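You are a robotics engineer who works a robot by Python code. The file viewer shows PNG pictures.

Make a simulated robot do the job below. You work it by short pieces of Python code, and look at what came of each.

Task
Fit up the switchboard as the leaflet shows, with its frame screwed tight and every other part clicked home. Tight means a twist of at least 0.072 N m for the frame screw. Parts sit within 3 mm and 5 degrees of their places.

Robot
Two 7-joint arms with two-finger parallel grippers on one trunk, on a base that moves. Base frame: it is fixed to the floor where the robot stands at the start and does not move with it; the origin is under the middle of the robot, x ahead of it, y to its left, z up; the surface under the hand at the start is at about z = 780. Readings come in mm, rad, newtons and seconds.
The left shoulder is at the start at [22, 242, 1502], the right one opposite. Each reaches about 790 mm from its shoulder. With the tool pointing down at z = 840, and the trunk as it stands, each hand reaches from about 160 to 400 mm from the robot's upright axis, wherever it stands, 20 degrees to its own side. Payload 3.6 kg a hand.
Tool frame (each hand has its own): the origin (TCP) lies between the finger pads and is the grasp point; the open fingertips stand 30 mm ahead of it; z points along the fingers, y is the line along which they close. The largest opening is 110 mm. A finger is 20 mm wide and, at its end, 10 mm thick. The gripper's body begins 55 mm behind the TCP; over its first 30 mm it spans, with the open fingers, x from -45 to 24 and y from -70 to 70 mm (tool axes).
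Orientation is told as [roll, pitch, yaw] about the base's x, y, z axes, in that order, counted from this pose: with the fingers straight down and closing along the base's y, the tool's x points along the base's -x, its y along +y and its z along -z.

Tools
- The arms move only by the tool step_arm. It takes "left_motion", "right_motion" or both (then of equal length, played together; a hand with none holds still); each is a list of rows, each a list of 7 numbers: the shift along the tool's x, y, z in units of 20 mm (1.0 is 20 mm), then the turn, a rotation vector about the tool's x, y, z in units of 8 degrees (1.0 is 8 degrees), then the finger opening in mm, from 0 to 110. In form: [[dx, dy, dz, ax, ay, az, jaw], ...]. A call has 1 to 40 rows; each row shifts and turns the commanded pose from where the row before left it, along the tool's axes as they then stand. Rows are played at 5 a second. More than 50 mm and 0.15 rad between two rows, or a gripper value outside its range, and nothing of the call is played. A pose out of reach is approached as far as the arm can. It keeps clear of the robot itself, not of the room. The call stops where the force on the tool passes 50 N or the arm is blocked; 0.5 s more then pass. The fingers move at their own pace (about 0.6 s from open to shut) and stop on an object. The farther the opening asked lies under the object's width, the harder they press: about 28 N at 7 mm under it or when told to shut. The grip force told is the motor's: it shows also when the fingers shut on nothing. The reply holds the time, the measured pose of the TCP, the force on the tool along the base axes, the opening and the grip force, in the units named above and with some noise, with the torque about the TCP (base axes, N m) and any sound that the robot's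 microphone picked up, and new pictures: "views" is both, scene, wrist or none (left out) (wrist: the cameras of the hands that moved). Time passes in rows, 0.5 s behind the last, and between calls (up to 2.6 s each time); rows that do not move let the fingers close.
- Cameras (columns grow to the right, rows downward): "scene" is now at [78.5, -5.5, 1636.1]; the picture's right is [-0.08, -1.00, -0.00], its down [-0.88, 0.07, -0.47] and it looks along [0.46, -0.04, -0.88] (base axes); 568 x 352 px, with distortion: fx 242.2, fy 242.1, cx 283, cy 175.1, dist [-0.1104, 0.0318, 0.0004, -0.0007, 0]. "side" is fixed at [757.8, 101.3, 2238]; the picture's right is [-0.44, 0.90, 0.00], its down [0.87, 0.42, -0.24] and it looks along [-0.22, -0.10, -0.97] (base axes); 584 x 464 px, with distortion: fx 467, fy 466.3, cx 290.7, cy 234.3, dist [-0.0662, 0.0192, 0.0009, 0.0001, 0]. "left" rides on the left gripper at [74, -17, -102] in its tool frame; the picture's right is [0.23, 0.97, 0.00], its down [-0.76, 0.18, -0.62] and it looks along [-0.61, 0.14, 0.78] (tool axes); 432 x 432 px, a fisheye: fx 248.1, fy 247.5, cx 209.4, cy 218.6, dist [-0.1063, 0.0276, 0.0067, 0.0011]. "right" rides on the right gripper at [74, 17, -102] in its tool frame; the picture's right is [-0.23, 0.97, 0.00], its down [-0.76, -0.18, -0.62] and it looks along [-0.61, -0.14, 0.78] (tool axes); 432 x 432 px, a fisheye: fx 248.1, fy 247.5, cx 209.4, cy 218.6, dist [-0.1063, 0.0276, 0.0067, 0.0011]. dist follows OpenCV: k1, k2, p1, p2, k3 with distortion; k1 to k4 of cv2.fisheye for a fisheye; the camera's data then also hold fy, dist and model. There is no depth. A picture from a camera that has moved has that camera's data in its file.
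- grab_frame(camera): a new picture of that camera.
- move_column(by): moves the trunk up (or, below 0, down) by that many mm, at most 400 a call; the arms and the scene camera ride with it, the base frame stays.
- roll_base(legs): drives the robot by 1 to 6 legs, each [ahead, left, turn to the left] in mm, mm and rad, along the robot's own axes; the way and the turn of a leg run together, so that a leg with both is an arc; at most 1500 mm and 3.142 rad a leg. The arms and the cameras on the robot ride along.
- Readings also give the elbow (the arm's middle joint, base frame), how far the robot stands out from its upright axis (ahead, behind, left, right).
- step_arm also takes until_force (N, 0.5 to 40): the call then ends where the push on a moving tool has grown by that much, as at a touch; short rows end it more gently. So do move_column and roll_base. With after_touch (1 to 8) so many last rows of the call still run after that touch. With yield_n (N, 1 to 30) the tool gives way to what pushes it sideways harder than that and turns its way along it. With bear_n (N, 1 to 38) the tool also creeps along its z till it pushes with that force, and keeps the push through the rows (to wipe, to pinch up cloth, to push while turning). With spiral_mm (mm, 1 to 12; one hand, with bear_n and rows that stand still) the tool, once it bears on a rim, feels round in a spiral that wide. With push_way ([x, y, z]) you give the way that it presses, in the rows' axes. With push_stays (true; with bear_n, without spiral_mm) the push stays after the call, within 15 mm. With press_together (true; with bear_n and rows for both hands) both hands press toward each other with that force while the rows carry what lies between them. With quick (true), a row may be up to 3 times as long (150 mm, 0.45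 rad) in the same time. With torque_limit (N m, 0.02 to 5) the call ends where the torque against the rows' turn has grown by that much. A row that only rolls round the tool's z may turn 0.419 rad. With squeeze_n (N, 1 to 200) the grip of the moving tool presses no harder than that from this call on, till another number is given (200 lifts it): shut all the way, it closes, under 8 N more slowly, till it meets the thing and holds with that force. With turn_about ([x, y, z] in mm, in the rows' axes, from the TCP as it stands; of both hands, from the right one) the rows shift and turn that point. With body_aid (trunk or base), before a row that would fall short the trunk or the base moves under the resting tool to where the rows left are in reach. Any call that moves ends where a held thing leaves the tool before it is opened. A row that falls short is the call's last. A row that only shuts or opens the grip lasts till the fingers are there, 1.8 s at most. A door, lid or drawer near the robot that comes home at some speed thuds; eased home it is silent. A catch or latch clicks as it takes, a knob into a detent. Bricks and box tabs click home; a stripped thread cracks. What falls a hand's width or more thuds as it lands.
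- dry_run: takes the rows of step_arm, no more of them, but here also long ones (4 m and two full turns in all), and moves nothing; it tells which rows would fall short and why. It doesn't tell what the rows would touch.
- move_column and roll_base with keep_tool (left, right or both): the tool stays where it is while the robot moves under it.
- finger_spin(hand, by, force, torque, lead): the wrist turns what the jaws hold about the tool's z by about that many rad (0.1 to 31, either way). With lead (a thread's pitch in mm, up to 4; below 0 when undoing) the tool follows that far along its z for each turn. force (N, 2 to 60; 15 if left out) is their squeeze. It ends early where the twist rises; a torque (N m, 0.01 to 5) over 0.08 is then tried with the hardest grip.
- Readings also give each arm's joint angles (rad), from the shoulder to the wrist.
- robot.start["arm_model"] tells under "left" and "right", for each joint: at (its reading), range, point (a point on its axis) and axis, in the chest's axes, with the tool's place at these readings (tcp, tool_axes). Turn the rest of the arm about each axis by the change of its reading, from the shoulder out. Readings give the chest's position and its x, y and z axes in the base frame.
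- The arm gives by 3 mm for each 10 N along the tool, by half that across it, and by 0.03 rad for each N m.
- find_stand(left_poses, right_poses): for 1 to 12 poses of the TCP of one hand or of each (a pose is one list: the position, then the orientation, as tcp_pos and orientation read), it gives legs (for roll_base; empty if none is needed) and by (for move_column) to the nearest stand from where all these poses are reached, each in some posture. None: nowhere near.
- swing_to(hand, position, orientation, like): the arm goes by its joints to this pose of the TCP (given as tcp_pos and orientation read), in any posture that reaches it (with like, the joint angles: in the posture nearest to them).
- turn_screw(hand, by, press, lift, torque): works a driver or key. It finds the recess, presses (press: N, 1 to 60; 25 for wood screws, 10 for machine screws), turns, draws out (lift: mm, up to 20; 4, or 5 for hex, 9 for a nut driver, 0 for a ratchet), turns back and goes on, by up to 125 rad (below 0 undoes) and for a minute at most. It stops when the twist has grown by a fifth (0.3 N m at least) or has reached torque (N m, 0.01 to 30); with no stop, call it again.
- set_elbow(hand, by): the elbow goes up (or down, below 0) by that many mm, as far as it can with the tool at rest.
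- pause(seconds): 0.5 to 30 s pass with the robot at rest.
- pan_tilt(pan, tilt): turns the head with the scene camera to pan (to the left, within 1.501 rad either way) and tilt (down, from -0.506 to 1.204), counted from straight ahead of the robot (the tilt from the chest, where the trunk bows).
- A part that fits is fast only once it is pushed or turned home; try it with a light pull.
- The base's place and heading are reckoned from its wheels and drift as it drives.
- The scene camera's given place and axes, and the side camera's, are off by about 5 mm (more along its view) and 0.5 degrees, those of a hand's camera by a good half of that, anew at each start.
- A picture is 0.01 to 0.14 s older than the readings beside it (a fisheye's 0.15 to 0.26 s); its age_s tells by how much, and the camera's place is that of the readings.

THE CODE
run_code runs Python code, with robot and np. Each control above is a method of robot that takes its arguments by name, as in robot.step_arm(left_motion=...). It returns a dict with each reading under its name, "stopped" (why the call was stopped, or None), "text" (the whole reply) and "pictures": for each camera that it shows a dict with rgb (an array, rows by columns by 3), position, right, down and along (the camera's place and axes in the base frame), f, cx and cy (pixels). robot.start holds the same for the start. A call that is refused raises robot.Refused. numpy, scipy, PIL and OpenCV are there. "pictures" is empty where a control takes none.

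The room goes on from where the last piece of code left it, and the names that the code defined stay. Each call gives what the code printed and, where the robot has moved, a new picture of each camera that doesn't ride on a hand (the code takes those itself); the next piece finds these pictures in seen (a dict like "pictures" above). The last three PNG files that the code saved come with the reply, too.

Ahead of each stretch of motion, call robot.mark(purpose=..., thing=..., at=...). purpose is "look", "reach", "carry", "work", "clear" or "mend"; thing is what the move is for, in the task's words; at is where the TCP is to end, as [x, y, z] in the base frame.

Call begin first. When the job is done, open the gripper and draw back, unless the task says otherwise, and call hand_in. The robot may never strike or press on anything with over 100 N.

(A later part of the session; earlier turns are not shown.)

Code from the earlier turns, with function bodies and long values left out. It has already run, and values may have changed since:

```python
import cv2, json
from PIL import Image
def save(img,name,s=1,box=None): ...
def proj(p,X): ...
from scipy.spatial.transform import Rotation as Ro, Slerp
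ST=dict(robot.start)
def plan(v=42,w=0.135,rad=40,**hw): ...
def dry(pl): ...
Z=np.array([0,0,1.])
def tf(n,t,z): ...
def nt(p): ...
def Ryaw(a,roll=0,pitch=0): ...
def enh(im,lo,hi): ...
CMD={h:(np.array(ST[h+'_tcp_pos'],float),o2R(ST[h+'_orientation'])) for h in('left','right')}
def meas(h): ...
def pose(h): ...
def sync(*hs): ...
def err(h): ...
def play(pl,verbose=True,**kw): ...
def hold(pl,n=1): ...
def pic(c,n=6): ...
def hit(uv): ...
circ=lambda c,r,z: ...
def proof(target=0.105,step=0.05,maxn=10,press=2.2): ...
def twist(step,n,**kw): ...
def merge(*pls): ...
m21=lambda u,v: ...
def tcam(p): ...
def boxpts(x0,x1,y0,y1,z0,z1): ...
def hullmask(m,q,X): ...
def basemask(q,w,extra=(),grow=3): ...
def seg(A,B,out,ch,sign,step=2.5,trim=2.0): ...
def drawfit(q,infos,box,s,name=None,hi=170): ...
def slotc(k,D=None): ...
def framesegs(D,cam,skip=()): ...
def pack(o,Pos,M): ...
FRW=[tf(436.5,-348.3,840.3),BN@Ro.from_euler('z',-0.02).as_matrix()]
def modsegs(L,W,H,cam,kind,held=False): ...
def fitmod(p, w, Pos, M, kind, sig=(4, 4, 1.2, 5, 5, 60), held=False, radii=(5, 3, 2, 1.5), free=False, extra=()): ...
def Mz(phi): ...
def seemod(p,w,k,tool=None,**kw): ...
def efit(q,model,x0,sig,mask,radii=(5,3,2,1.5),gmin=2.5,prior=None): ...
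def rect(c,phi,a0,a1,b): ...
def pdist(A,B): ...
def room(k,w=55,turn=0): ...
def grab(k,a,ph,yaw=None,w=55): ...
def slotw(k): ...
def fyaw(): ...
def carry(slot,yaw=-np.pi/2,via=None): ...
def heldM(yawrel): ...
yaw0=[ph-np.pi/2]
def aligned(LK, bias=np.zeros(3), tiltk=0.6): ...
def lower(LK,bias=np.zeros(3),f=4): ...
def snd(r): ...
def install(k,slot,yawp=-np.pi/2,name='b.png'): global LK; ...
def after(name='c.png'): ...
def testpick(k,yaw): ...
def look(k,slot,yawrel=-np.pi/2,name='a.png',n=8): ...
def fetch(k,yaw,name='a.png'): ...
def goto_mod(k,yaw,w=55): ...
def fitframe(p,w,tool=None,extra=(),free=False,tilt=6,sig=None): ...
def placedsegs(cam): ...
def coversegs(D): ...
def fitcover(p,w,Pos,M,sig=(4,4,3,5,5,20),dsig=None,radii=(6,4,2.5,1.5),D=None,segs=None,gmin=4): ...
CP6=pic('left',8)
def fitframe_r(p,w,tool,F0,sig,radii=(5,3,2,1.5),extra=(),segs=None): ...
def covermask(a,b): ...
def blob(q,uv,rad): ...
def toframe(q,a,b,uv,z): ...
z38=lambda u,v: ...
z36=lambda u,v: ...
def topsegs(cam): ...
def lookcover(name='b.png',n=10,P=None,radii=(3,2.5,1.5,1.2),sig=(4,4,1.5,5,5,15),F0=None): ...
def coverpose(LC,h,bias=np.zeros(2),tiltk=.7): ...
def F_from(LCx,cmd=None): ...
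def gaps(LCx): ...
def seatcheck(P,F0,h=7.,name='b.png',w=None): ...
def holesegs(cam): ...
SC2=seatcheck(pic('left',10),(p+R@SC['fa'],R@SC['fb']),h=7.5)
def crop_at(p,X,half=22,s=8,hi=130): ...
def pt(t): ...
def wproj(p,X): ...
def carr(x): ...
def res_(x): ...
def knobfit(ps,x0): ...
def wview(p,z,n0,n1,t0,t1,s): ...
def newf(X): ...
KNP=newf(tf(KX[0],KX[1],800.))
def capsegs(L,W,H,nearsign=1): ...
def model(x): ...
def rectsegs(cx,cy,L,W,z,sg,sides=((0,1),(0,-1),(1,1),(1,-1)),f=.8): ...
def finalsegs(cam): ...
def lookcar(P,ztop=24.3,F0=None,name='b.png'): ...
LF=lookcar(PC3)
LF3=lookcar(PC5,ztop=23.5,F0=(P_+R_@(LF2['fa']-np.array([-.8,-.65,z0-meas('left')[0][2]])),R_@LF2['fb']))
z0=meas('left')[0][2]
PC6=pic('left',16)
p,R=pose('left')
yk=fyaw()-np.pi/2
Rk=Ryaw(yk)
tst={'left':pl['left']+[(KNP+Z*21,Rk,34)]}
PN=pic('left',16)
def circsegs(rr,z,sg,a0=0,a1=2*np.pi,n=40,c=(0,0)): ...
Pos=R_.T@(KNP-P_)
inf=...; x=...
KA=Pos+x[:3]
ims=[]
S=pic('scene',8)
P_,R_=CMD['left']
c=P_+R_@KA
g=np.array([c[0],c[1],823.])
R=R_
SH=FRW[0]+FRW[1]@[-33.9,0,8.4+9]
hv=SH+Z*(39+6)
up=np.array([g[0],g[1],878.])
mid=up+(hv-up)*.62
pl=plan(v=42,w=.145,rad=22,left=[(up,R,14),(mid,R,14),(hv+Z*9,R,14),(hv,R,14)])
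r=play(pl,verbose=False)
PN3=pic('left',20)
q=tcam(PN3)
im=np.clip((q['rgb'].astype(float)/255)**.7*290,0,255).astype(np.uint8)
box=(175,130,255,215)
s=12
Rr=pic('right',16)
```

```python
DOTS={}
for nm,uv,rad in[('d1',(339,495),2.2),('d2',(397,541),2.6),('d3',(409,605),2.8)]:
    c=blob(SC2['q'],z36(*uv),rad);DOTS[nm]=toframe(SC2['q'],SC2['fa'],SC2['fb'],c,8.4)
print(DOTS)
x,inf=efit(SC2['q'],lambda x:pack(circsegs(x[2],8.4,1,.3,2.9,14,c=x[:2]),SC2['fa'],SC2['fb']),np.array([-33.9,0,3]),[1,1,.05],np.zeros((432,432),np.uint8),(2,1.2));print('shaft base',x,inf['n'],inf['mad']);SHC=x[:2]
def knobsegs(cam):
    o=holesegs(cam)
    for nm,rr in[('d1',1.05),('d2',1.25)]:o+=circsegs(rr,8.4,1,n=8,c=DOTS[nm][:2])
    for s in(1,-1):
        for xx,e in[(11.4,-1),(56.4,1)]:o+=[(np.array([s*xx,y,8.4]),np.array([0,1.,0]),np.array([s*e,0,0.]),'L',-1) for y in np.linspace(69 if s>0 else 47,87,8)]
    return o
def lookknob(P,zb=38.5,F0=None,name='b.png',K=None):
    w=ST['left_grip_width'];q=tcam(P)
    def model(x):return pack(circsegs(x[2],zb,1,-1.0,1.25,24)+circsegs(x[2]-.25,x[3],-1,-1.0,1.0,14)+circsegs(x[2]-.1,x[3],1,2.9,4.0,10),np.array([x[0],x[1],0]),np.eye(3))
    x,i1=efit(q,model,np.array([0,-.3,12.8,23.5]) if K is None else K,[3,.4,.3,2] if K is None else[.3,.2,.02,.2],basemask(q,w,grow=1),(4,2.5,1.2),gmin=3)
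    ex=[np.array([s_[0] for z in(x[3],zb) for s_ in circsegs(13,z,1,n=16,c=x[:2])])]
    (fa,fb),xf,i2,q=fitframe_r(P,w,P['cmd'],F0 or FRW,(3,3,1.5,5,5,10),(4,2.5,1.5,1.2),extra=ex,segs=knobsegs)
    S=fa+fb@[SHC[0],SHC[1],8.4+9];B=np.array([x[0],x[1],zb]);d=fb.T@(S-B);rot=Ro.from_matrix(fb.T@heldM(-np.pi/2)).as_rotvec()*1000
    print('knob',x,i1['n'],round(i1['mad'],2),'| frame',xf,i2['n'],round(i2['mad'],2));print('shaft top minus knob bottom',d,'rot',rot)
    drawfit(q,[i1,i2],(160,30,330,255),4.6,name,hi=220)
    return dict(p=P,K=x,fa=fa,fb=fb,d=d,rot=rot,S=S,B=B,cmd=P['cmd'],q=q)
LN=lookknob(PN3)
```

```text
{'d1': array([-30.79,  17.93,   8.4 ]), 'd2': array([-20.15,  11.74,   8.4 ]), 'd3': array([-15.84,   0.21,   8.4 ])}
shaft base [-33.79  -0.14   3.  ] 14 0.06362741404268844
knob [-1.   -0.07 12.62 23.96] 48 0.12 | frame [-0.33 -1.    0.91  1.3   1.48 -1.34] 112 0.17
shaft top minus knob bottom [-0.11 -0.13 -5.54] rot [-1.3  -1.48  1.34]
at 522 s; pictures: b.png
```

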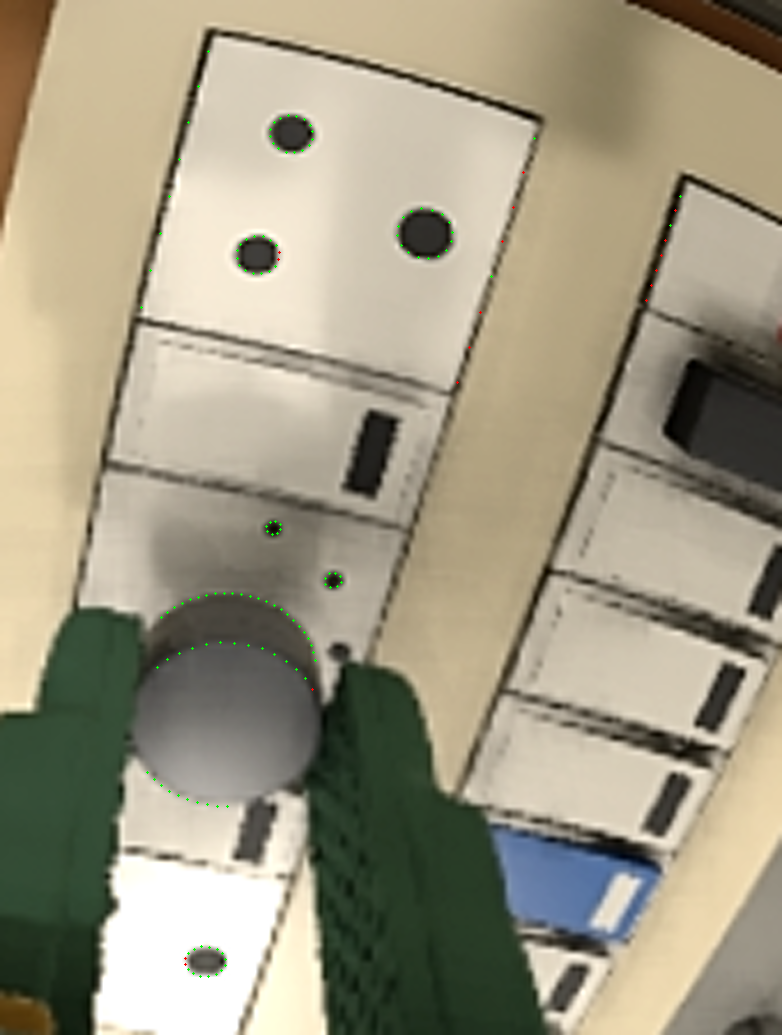

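```python
p,R=pose('left');dlt=FRW[1]@[-.2,-.15,0];z0=meas('left')[0][2]
robot.mark(purpose='work',thing='regulator knob',at=(p+dlt-Z*14).tolist())
r=play({'left':[(p+dlt-Z*z,R,14) for z in(2.5,5,7.5,10,12.5,15,17.5,19.5)]},verbose=False,until_force=7)
dn=z0-meas('left')[0][2];print(r['stopped'],snd(r),'down',dn,nt(ST['left_ft_force']),nt(ST['left_wrist_torque']))
P_,R_=CMD['left'];PN4=pic('left',16);LN2=lookknob(PN4,F0=(P_+R_@(LN['fa']-np.array([0,0,dn])),R_@LN['fb']),K=LN['K'])
Rr=pic('right',16);save(Rr['rgb'].astype(np.uint8),'c.png',12,(210,150,290,220))
```

```text
stopped in row 8 (left hand): the force on the tool changed by as much as was asked; the commanded pose now lies on the row's line, as far along as the tool got ['heard: snap'] down 15.5 [-1.08  1.26  2.  ] [ 0.03 -0.02  0.03]
knob [-0.91 -0.12 12.62 24.02] 27 0.17 | frame [-0.18  0.67  0.1   0.65  2.17  0.76] 112 0.18
shaft top minus knob bottom [-0.25  0.44 10.12] rot [-1.95 -3.65  0.58]
at 525 s; pictures: scene, side, b.png, c.png
```

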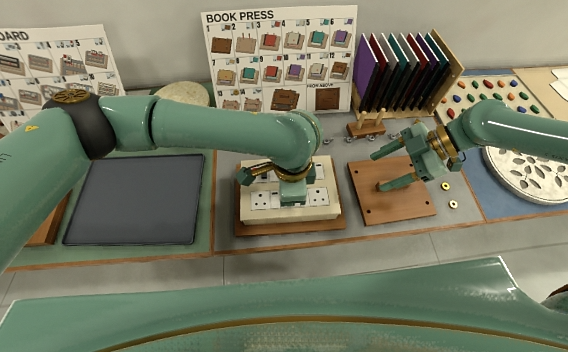

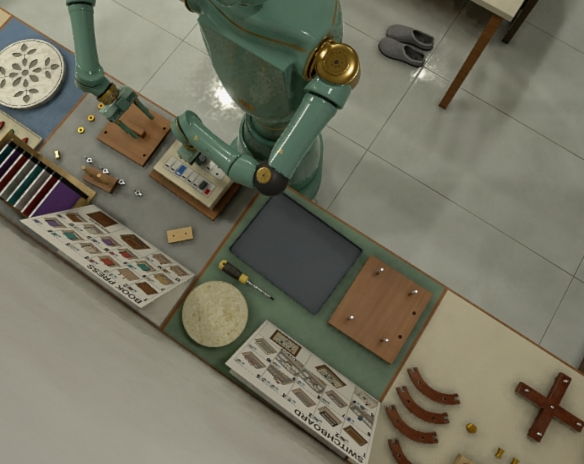

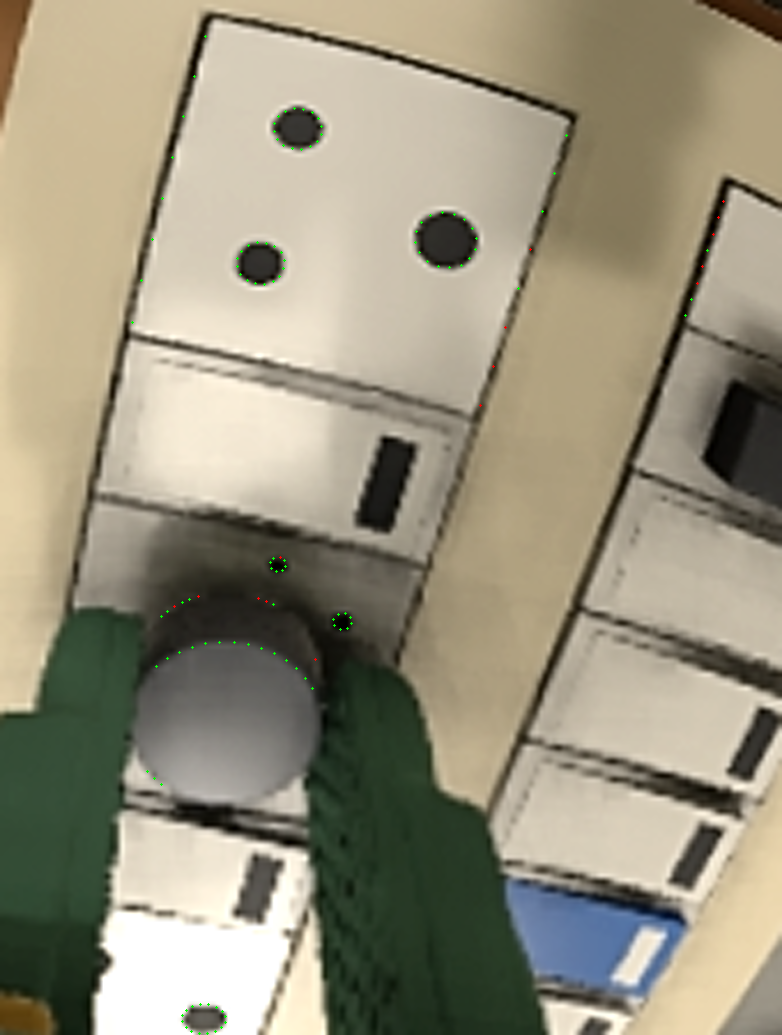

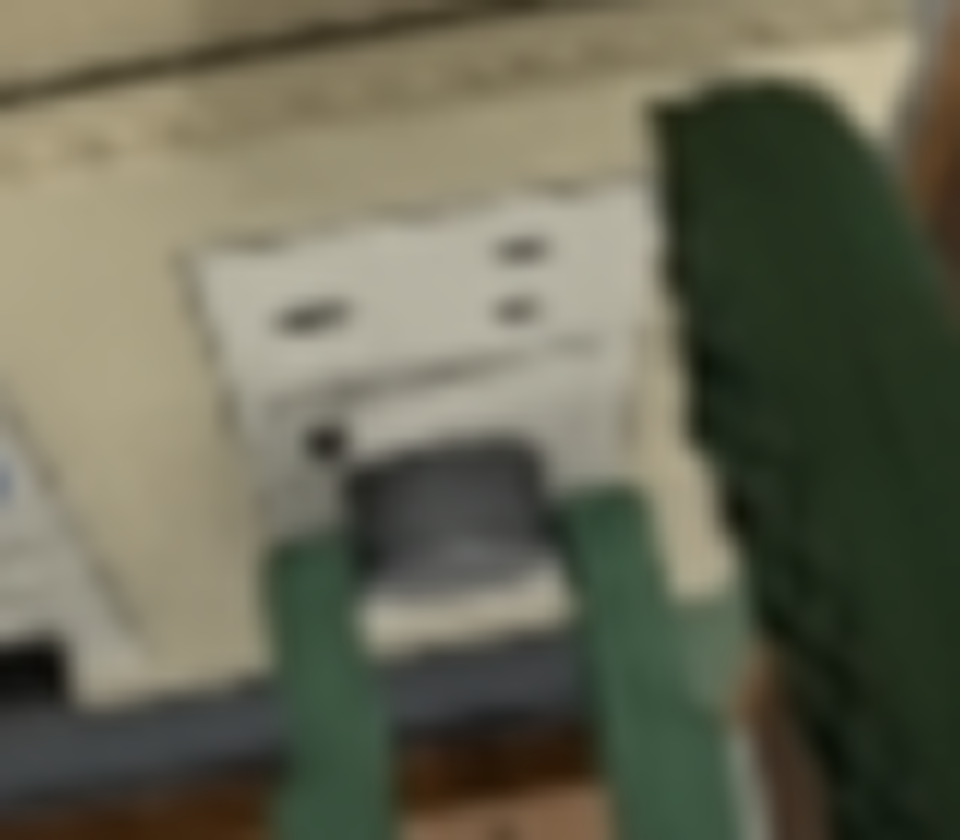

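```python
p,R=pose('left');endL=tf(390,-150,1010)
robot.mark(purpose='clear',thing='regulator knob',at=endL.tolist())
r=play({'left':[(p,R,42)]},verbose=False);print(snd(r),ST['left_grip_width'],nt(ST['left_ft_force']))
assert 'pop' not in r['text'] and ST['left_grip_width']>40
sync('right');pr,Rr_=pose('right')
pl=plan(v=36,w=.145,rad=45,left=[(p+Z*75,R,50),(endL,R,70)],right=[(pr+tf(-30,-35,85),Rr_,70)]);hold(pl,1);print(dry(pl),len(pl['left']))
assert dry(pl)=='every row is in reach'
r=play(pl,verbose=False);print(r['stopped'],snd(r),nt(meas('left')[0]),nt(meas('right')[0]),ST['left_grip_width'],ST['right_grip_width'])
S=pic('scene',16);save(S['rgb'].astype(np.uint8),'a.png',7,(222,140,365,245))
L=pic('left',10);save(L['rgb'].astype(np.uint8),'b.png',2.4)
Sd_=pic('side',12);save(Sd_['rgb'].astype(np.uint8),'c.png',2)
```

```text
[] 41.5 [ 0.14  0.42 -0.5 ]
every row is in reach 11
None [] [ 391.1 -150.4 1011.2] [ 411.27 -597.63  999.7 ] 69.6 69.7
at 528 s; pictures: scene, side, a.png, b.png, c.png
```

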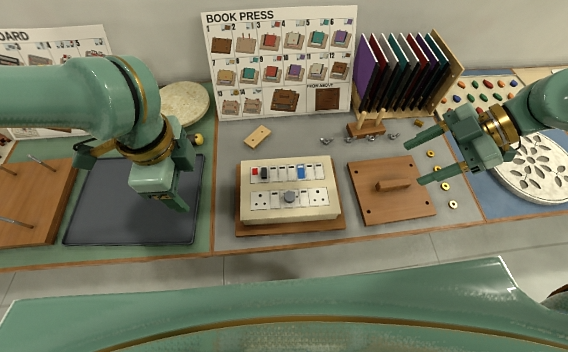

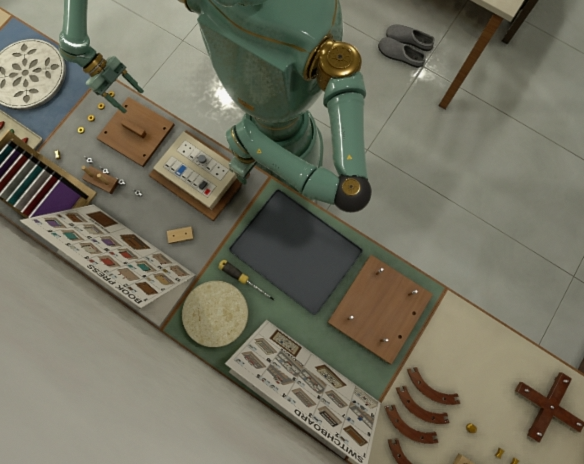

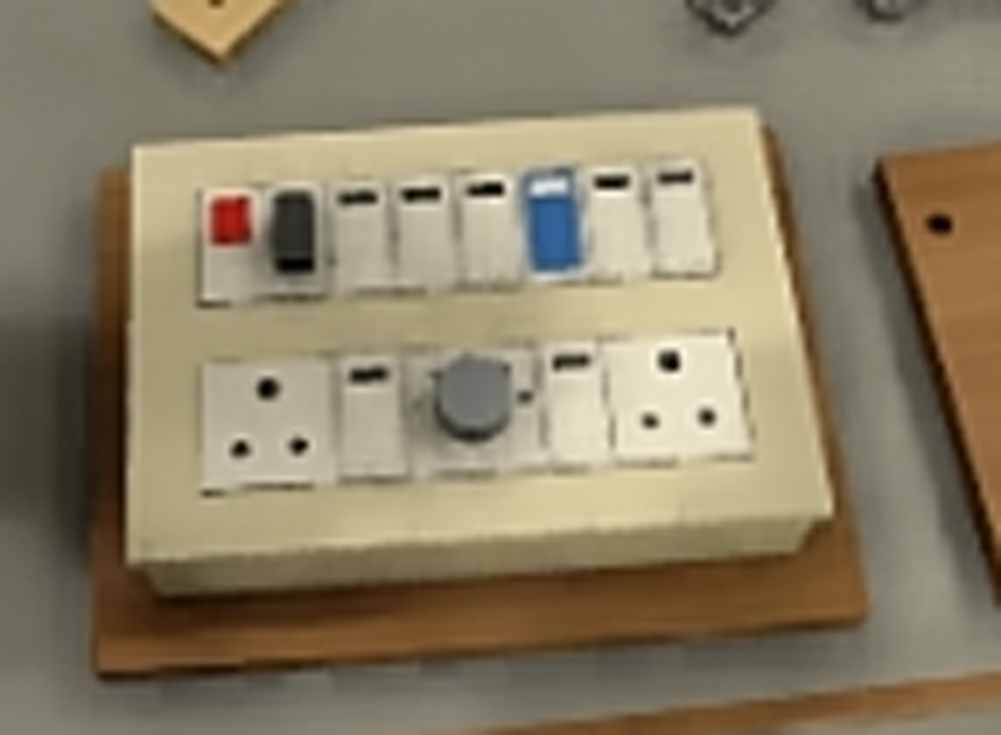

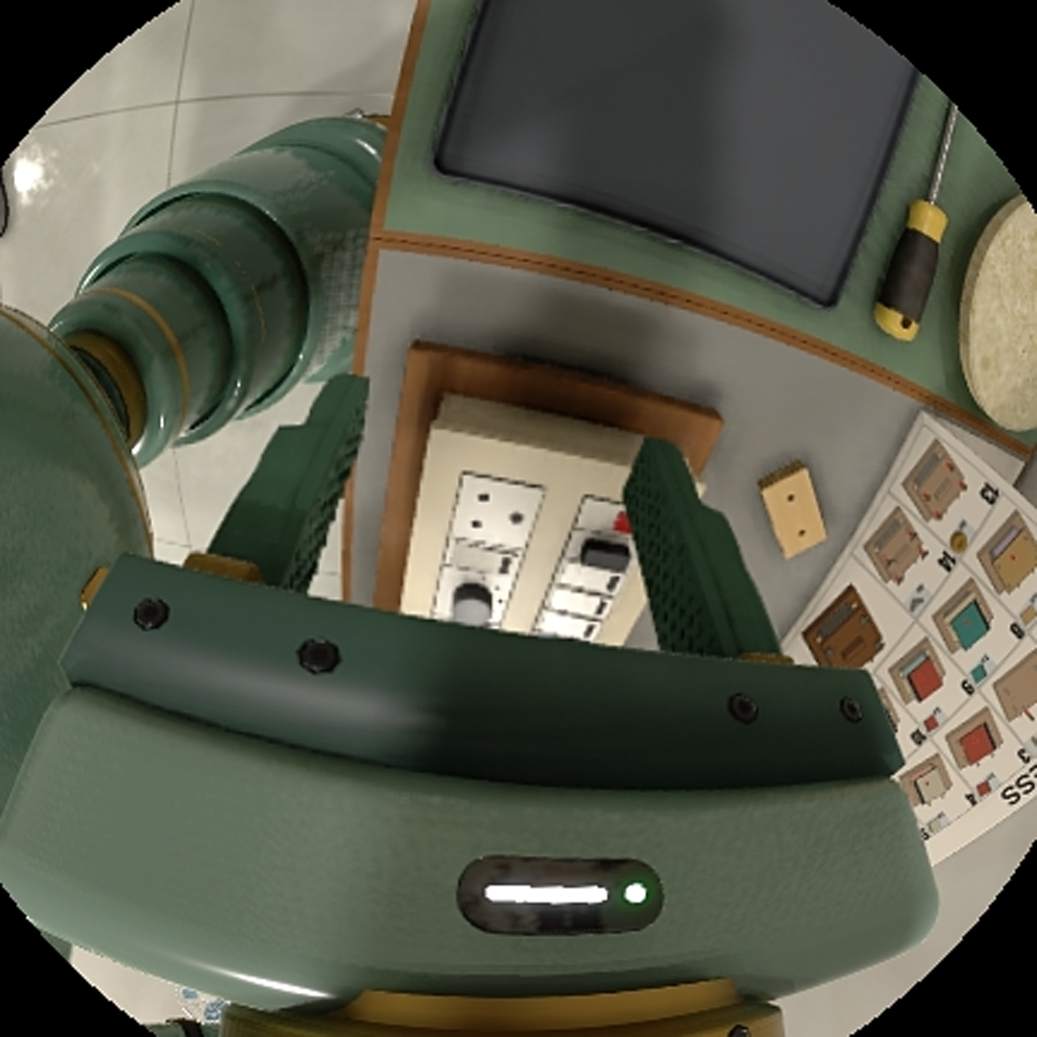

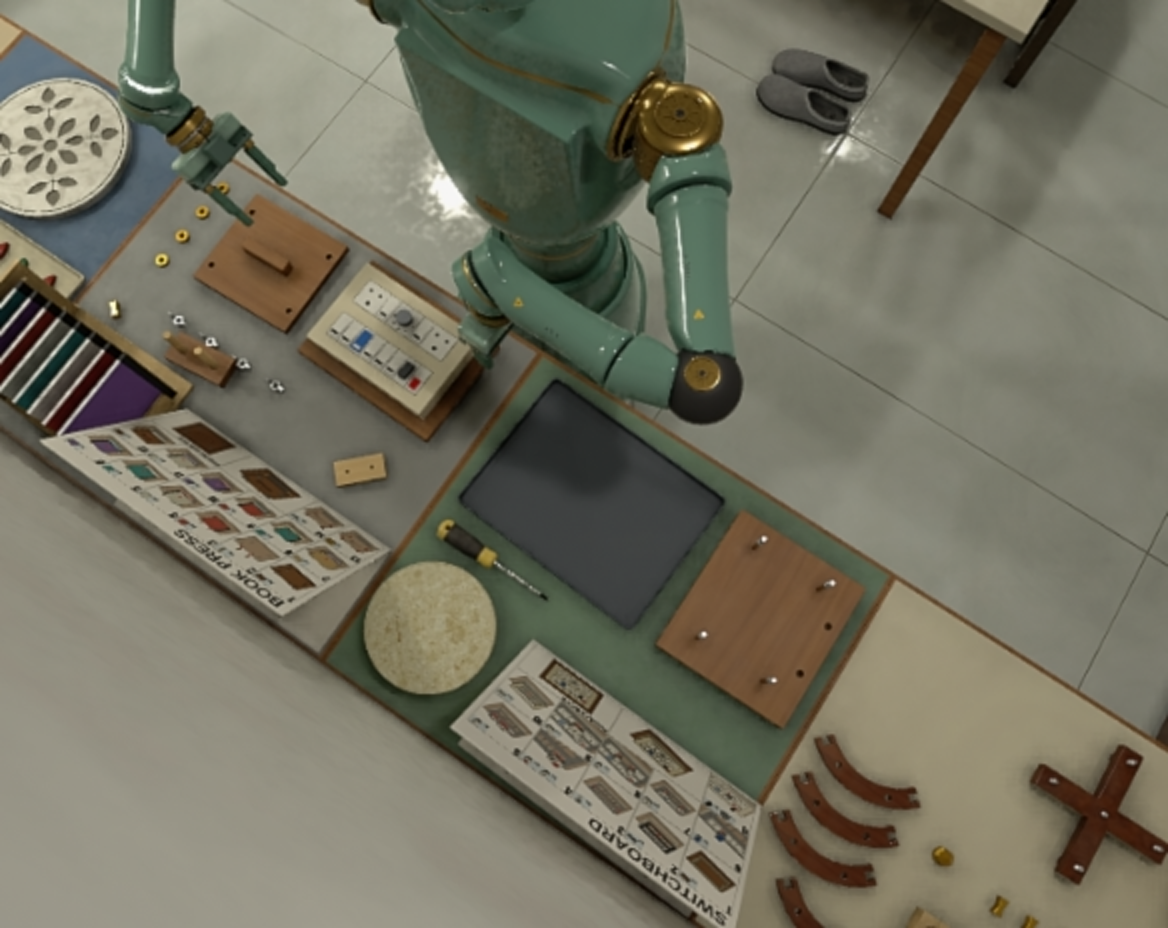

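```python
s0=robot.start['pictures']['side']['rgb'].astype(float);s1=Sd_['rgb'].astype(float)
Image.fromarray(cv2.resize(np.hstack([s0,s1]).astype(np.uint8),None,fx=1.3,fy=1.3,interpolation=cv2.INTER_CUBIC)).save('a.png')
a=cv2.resize(enh(CP6['rgb'],0,210)[135:230,380:432],None,fx=8,fy=8,interpolation=cv2.INTER_CUBIC)
Image.fromarray(np.rot90(a).copy()).save('b.png')
```

```text
at 528 s; pictures: a.png, b.png
```

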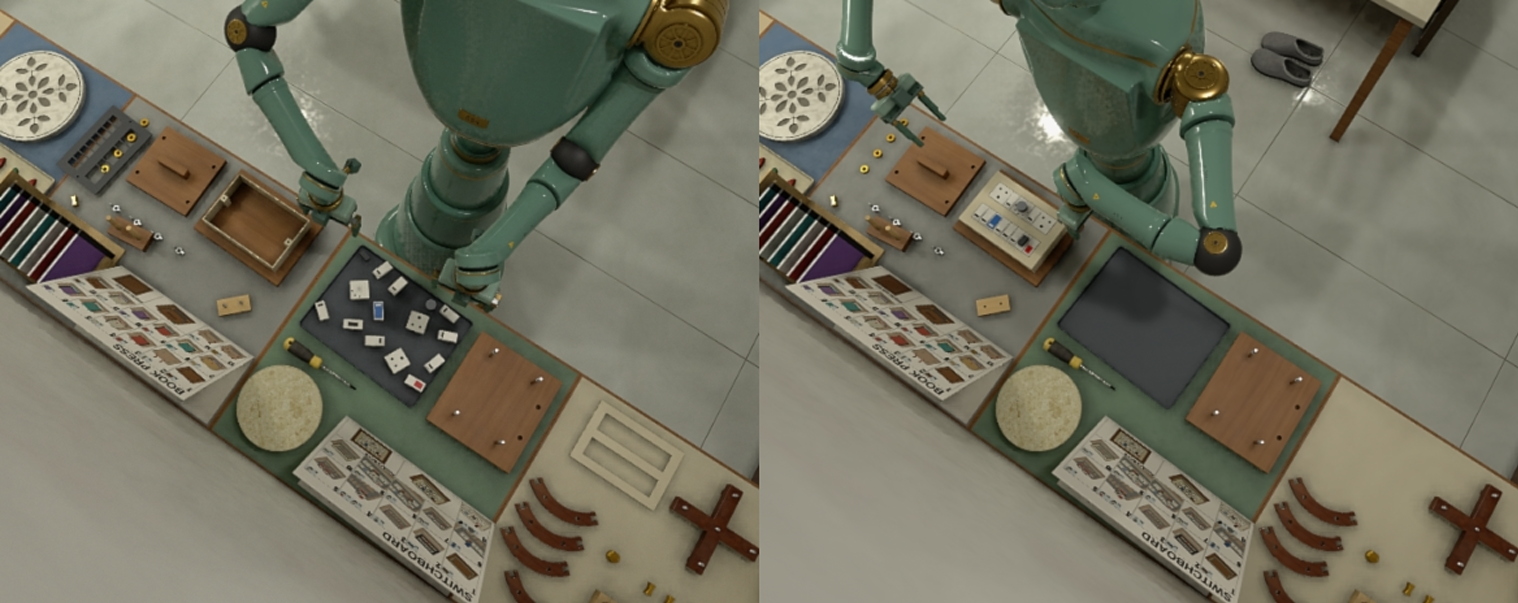

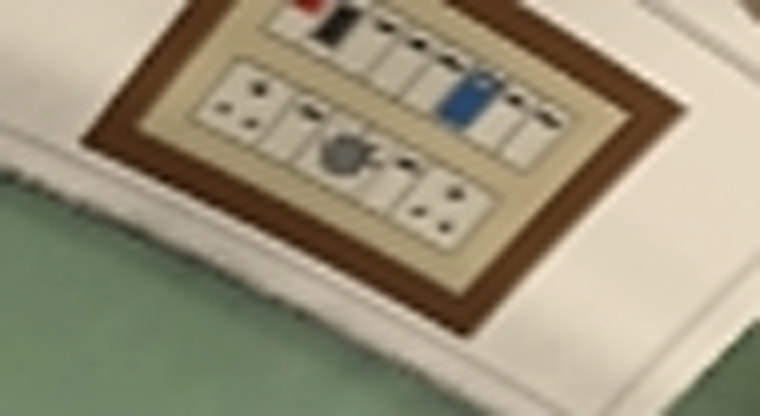

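Request:
hand_in()

```text
Handed in.
```

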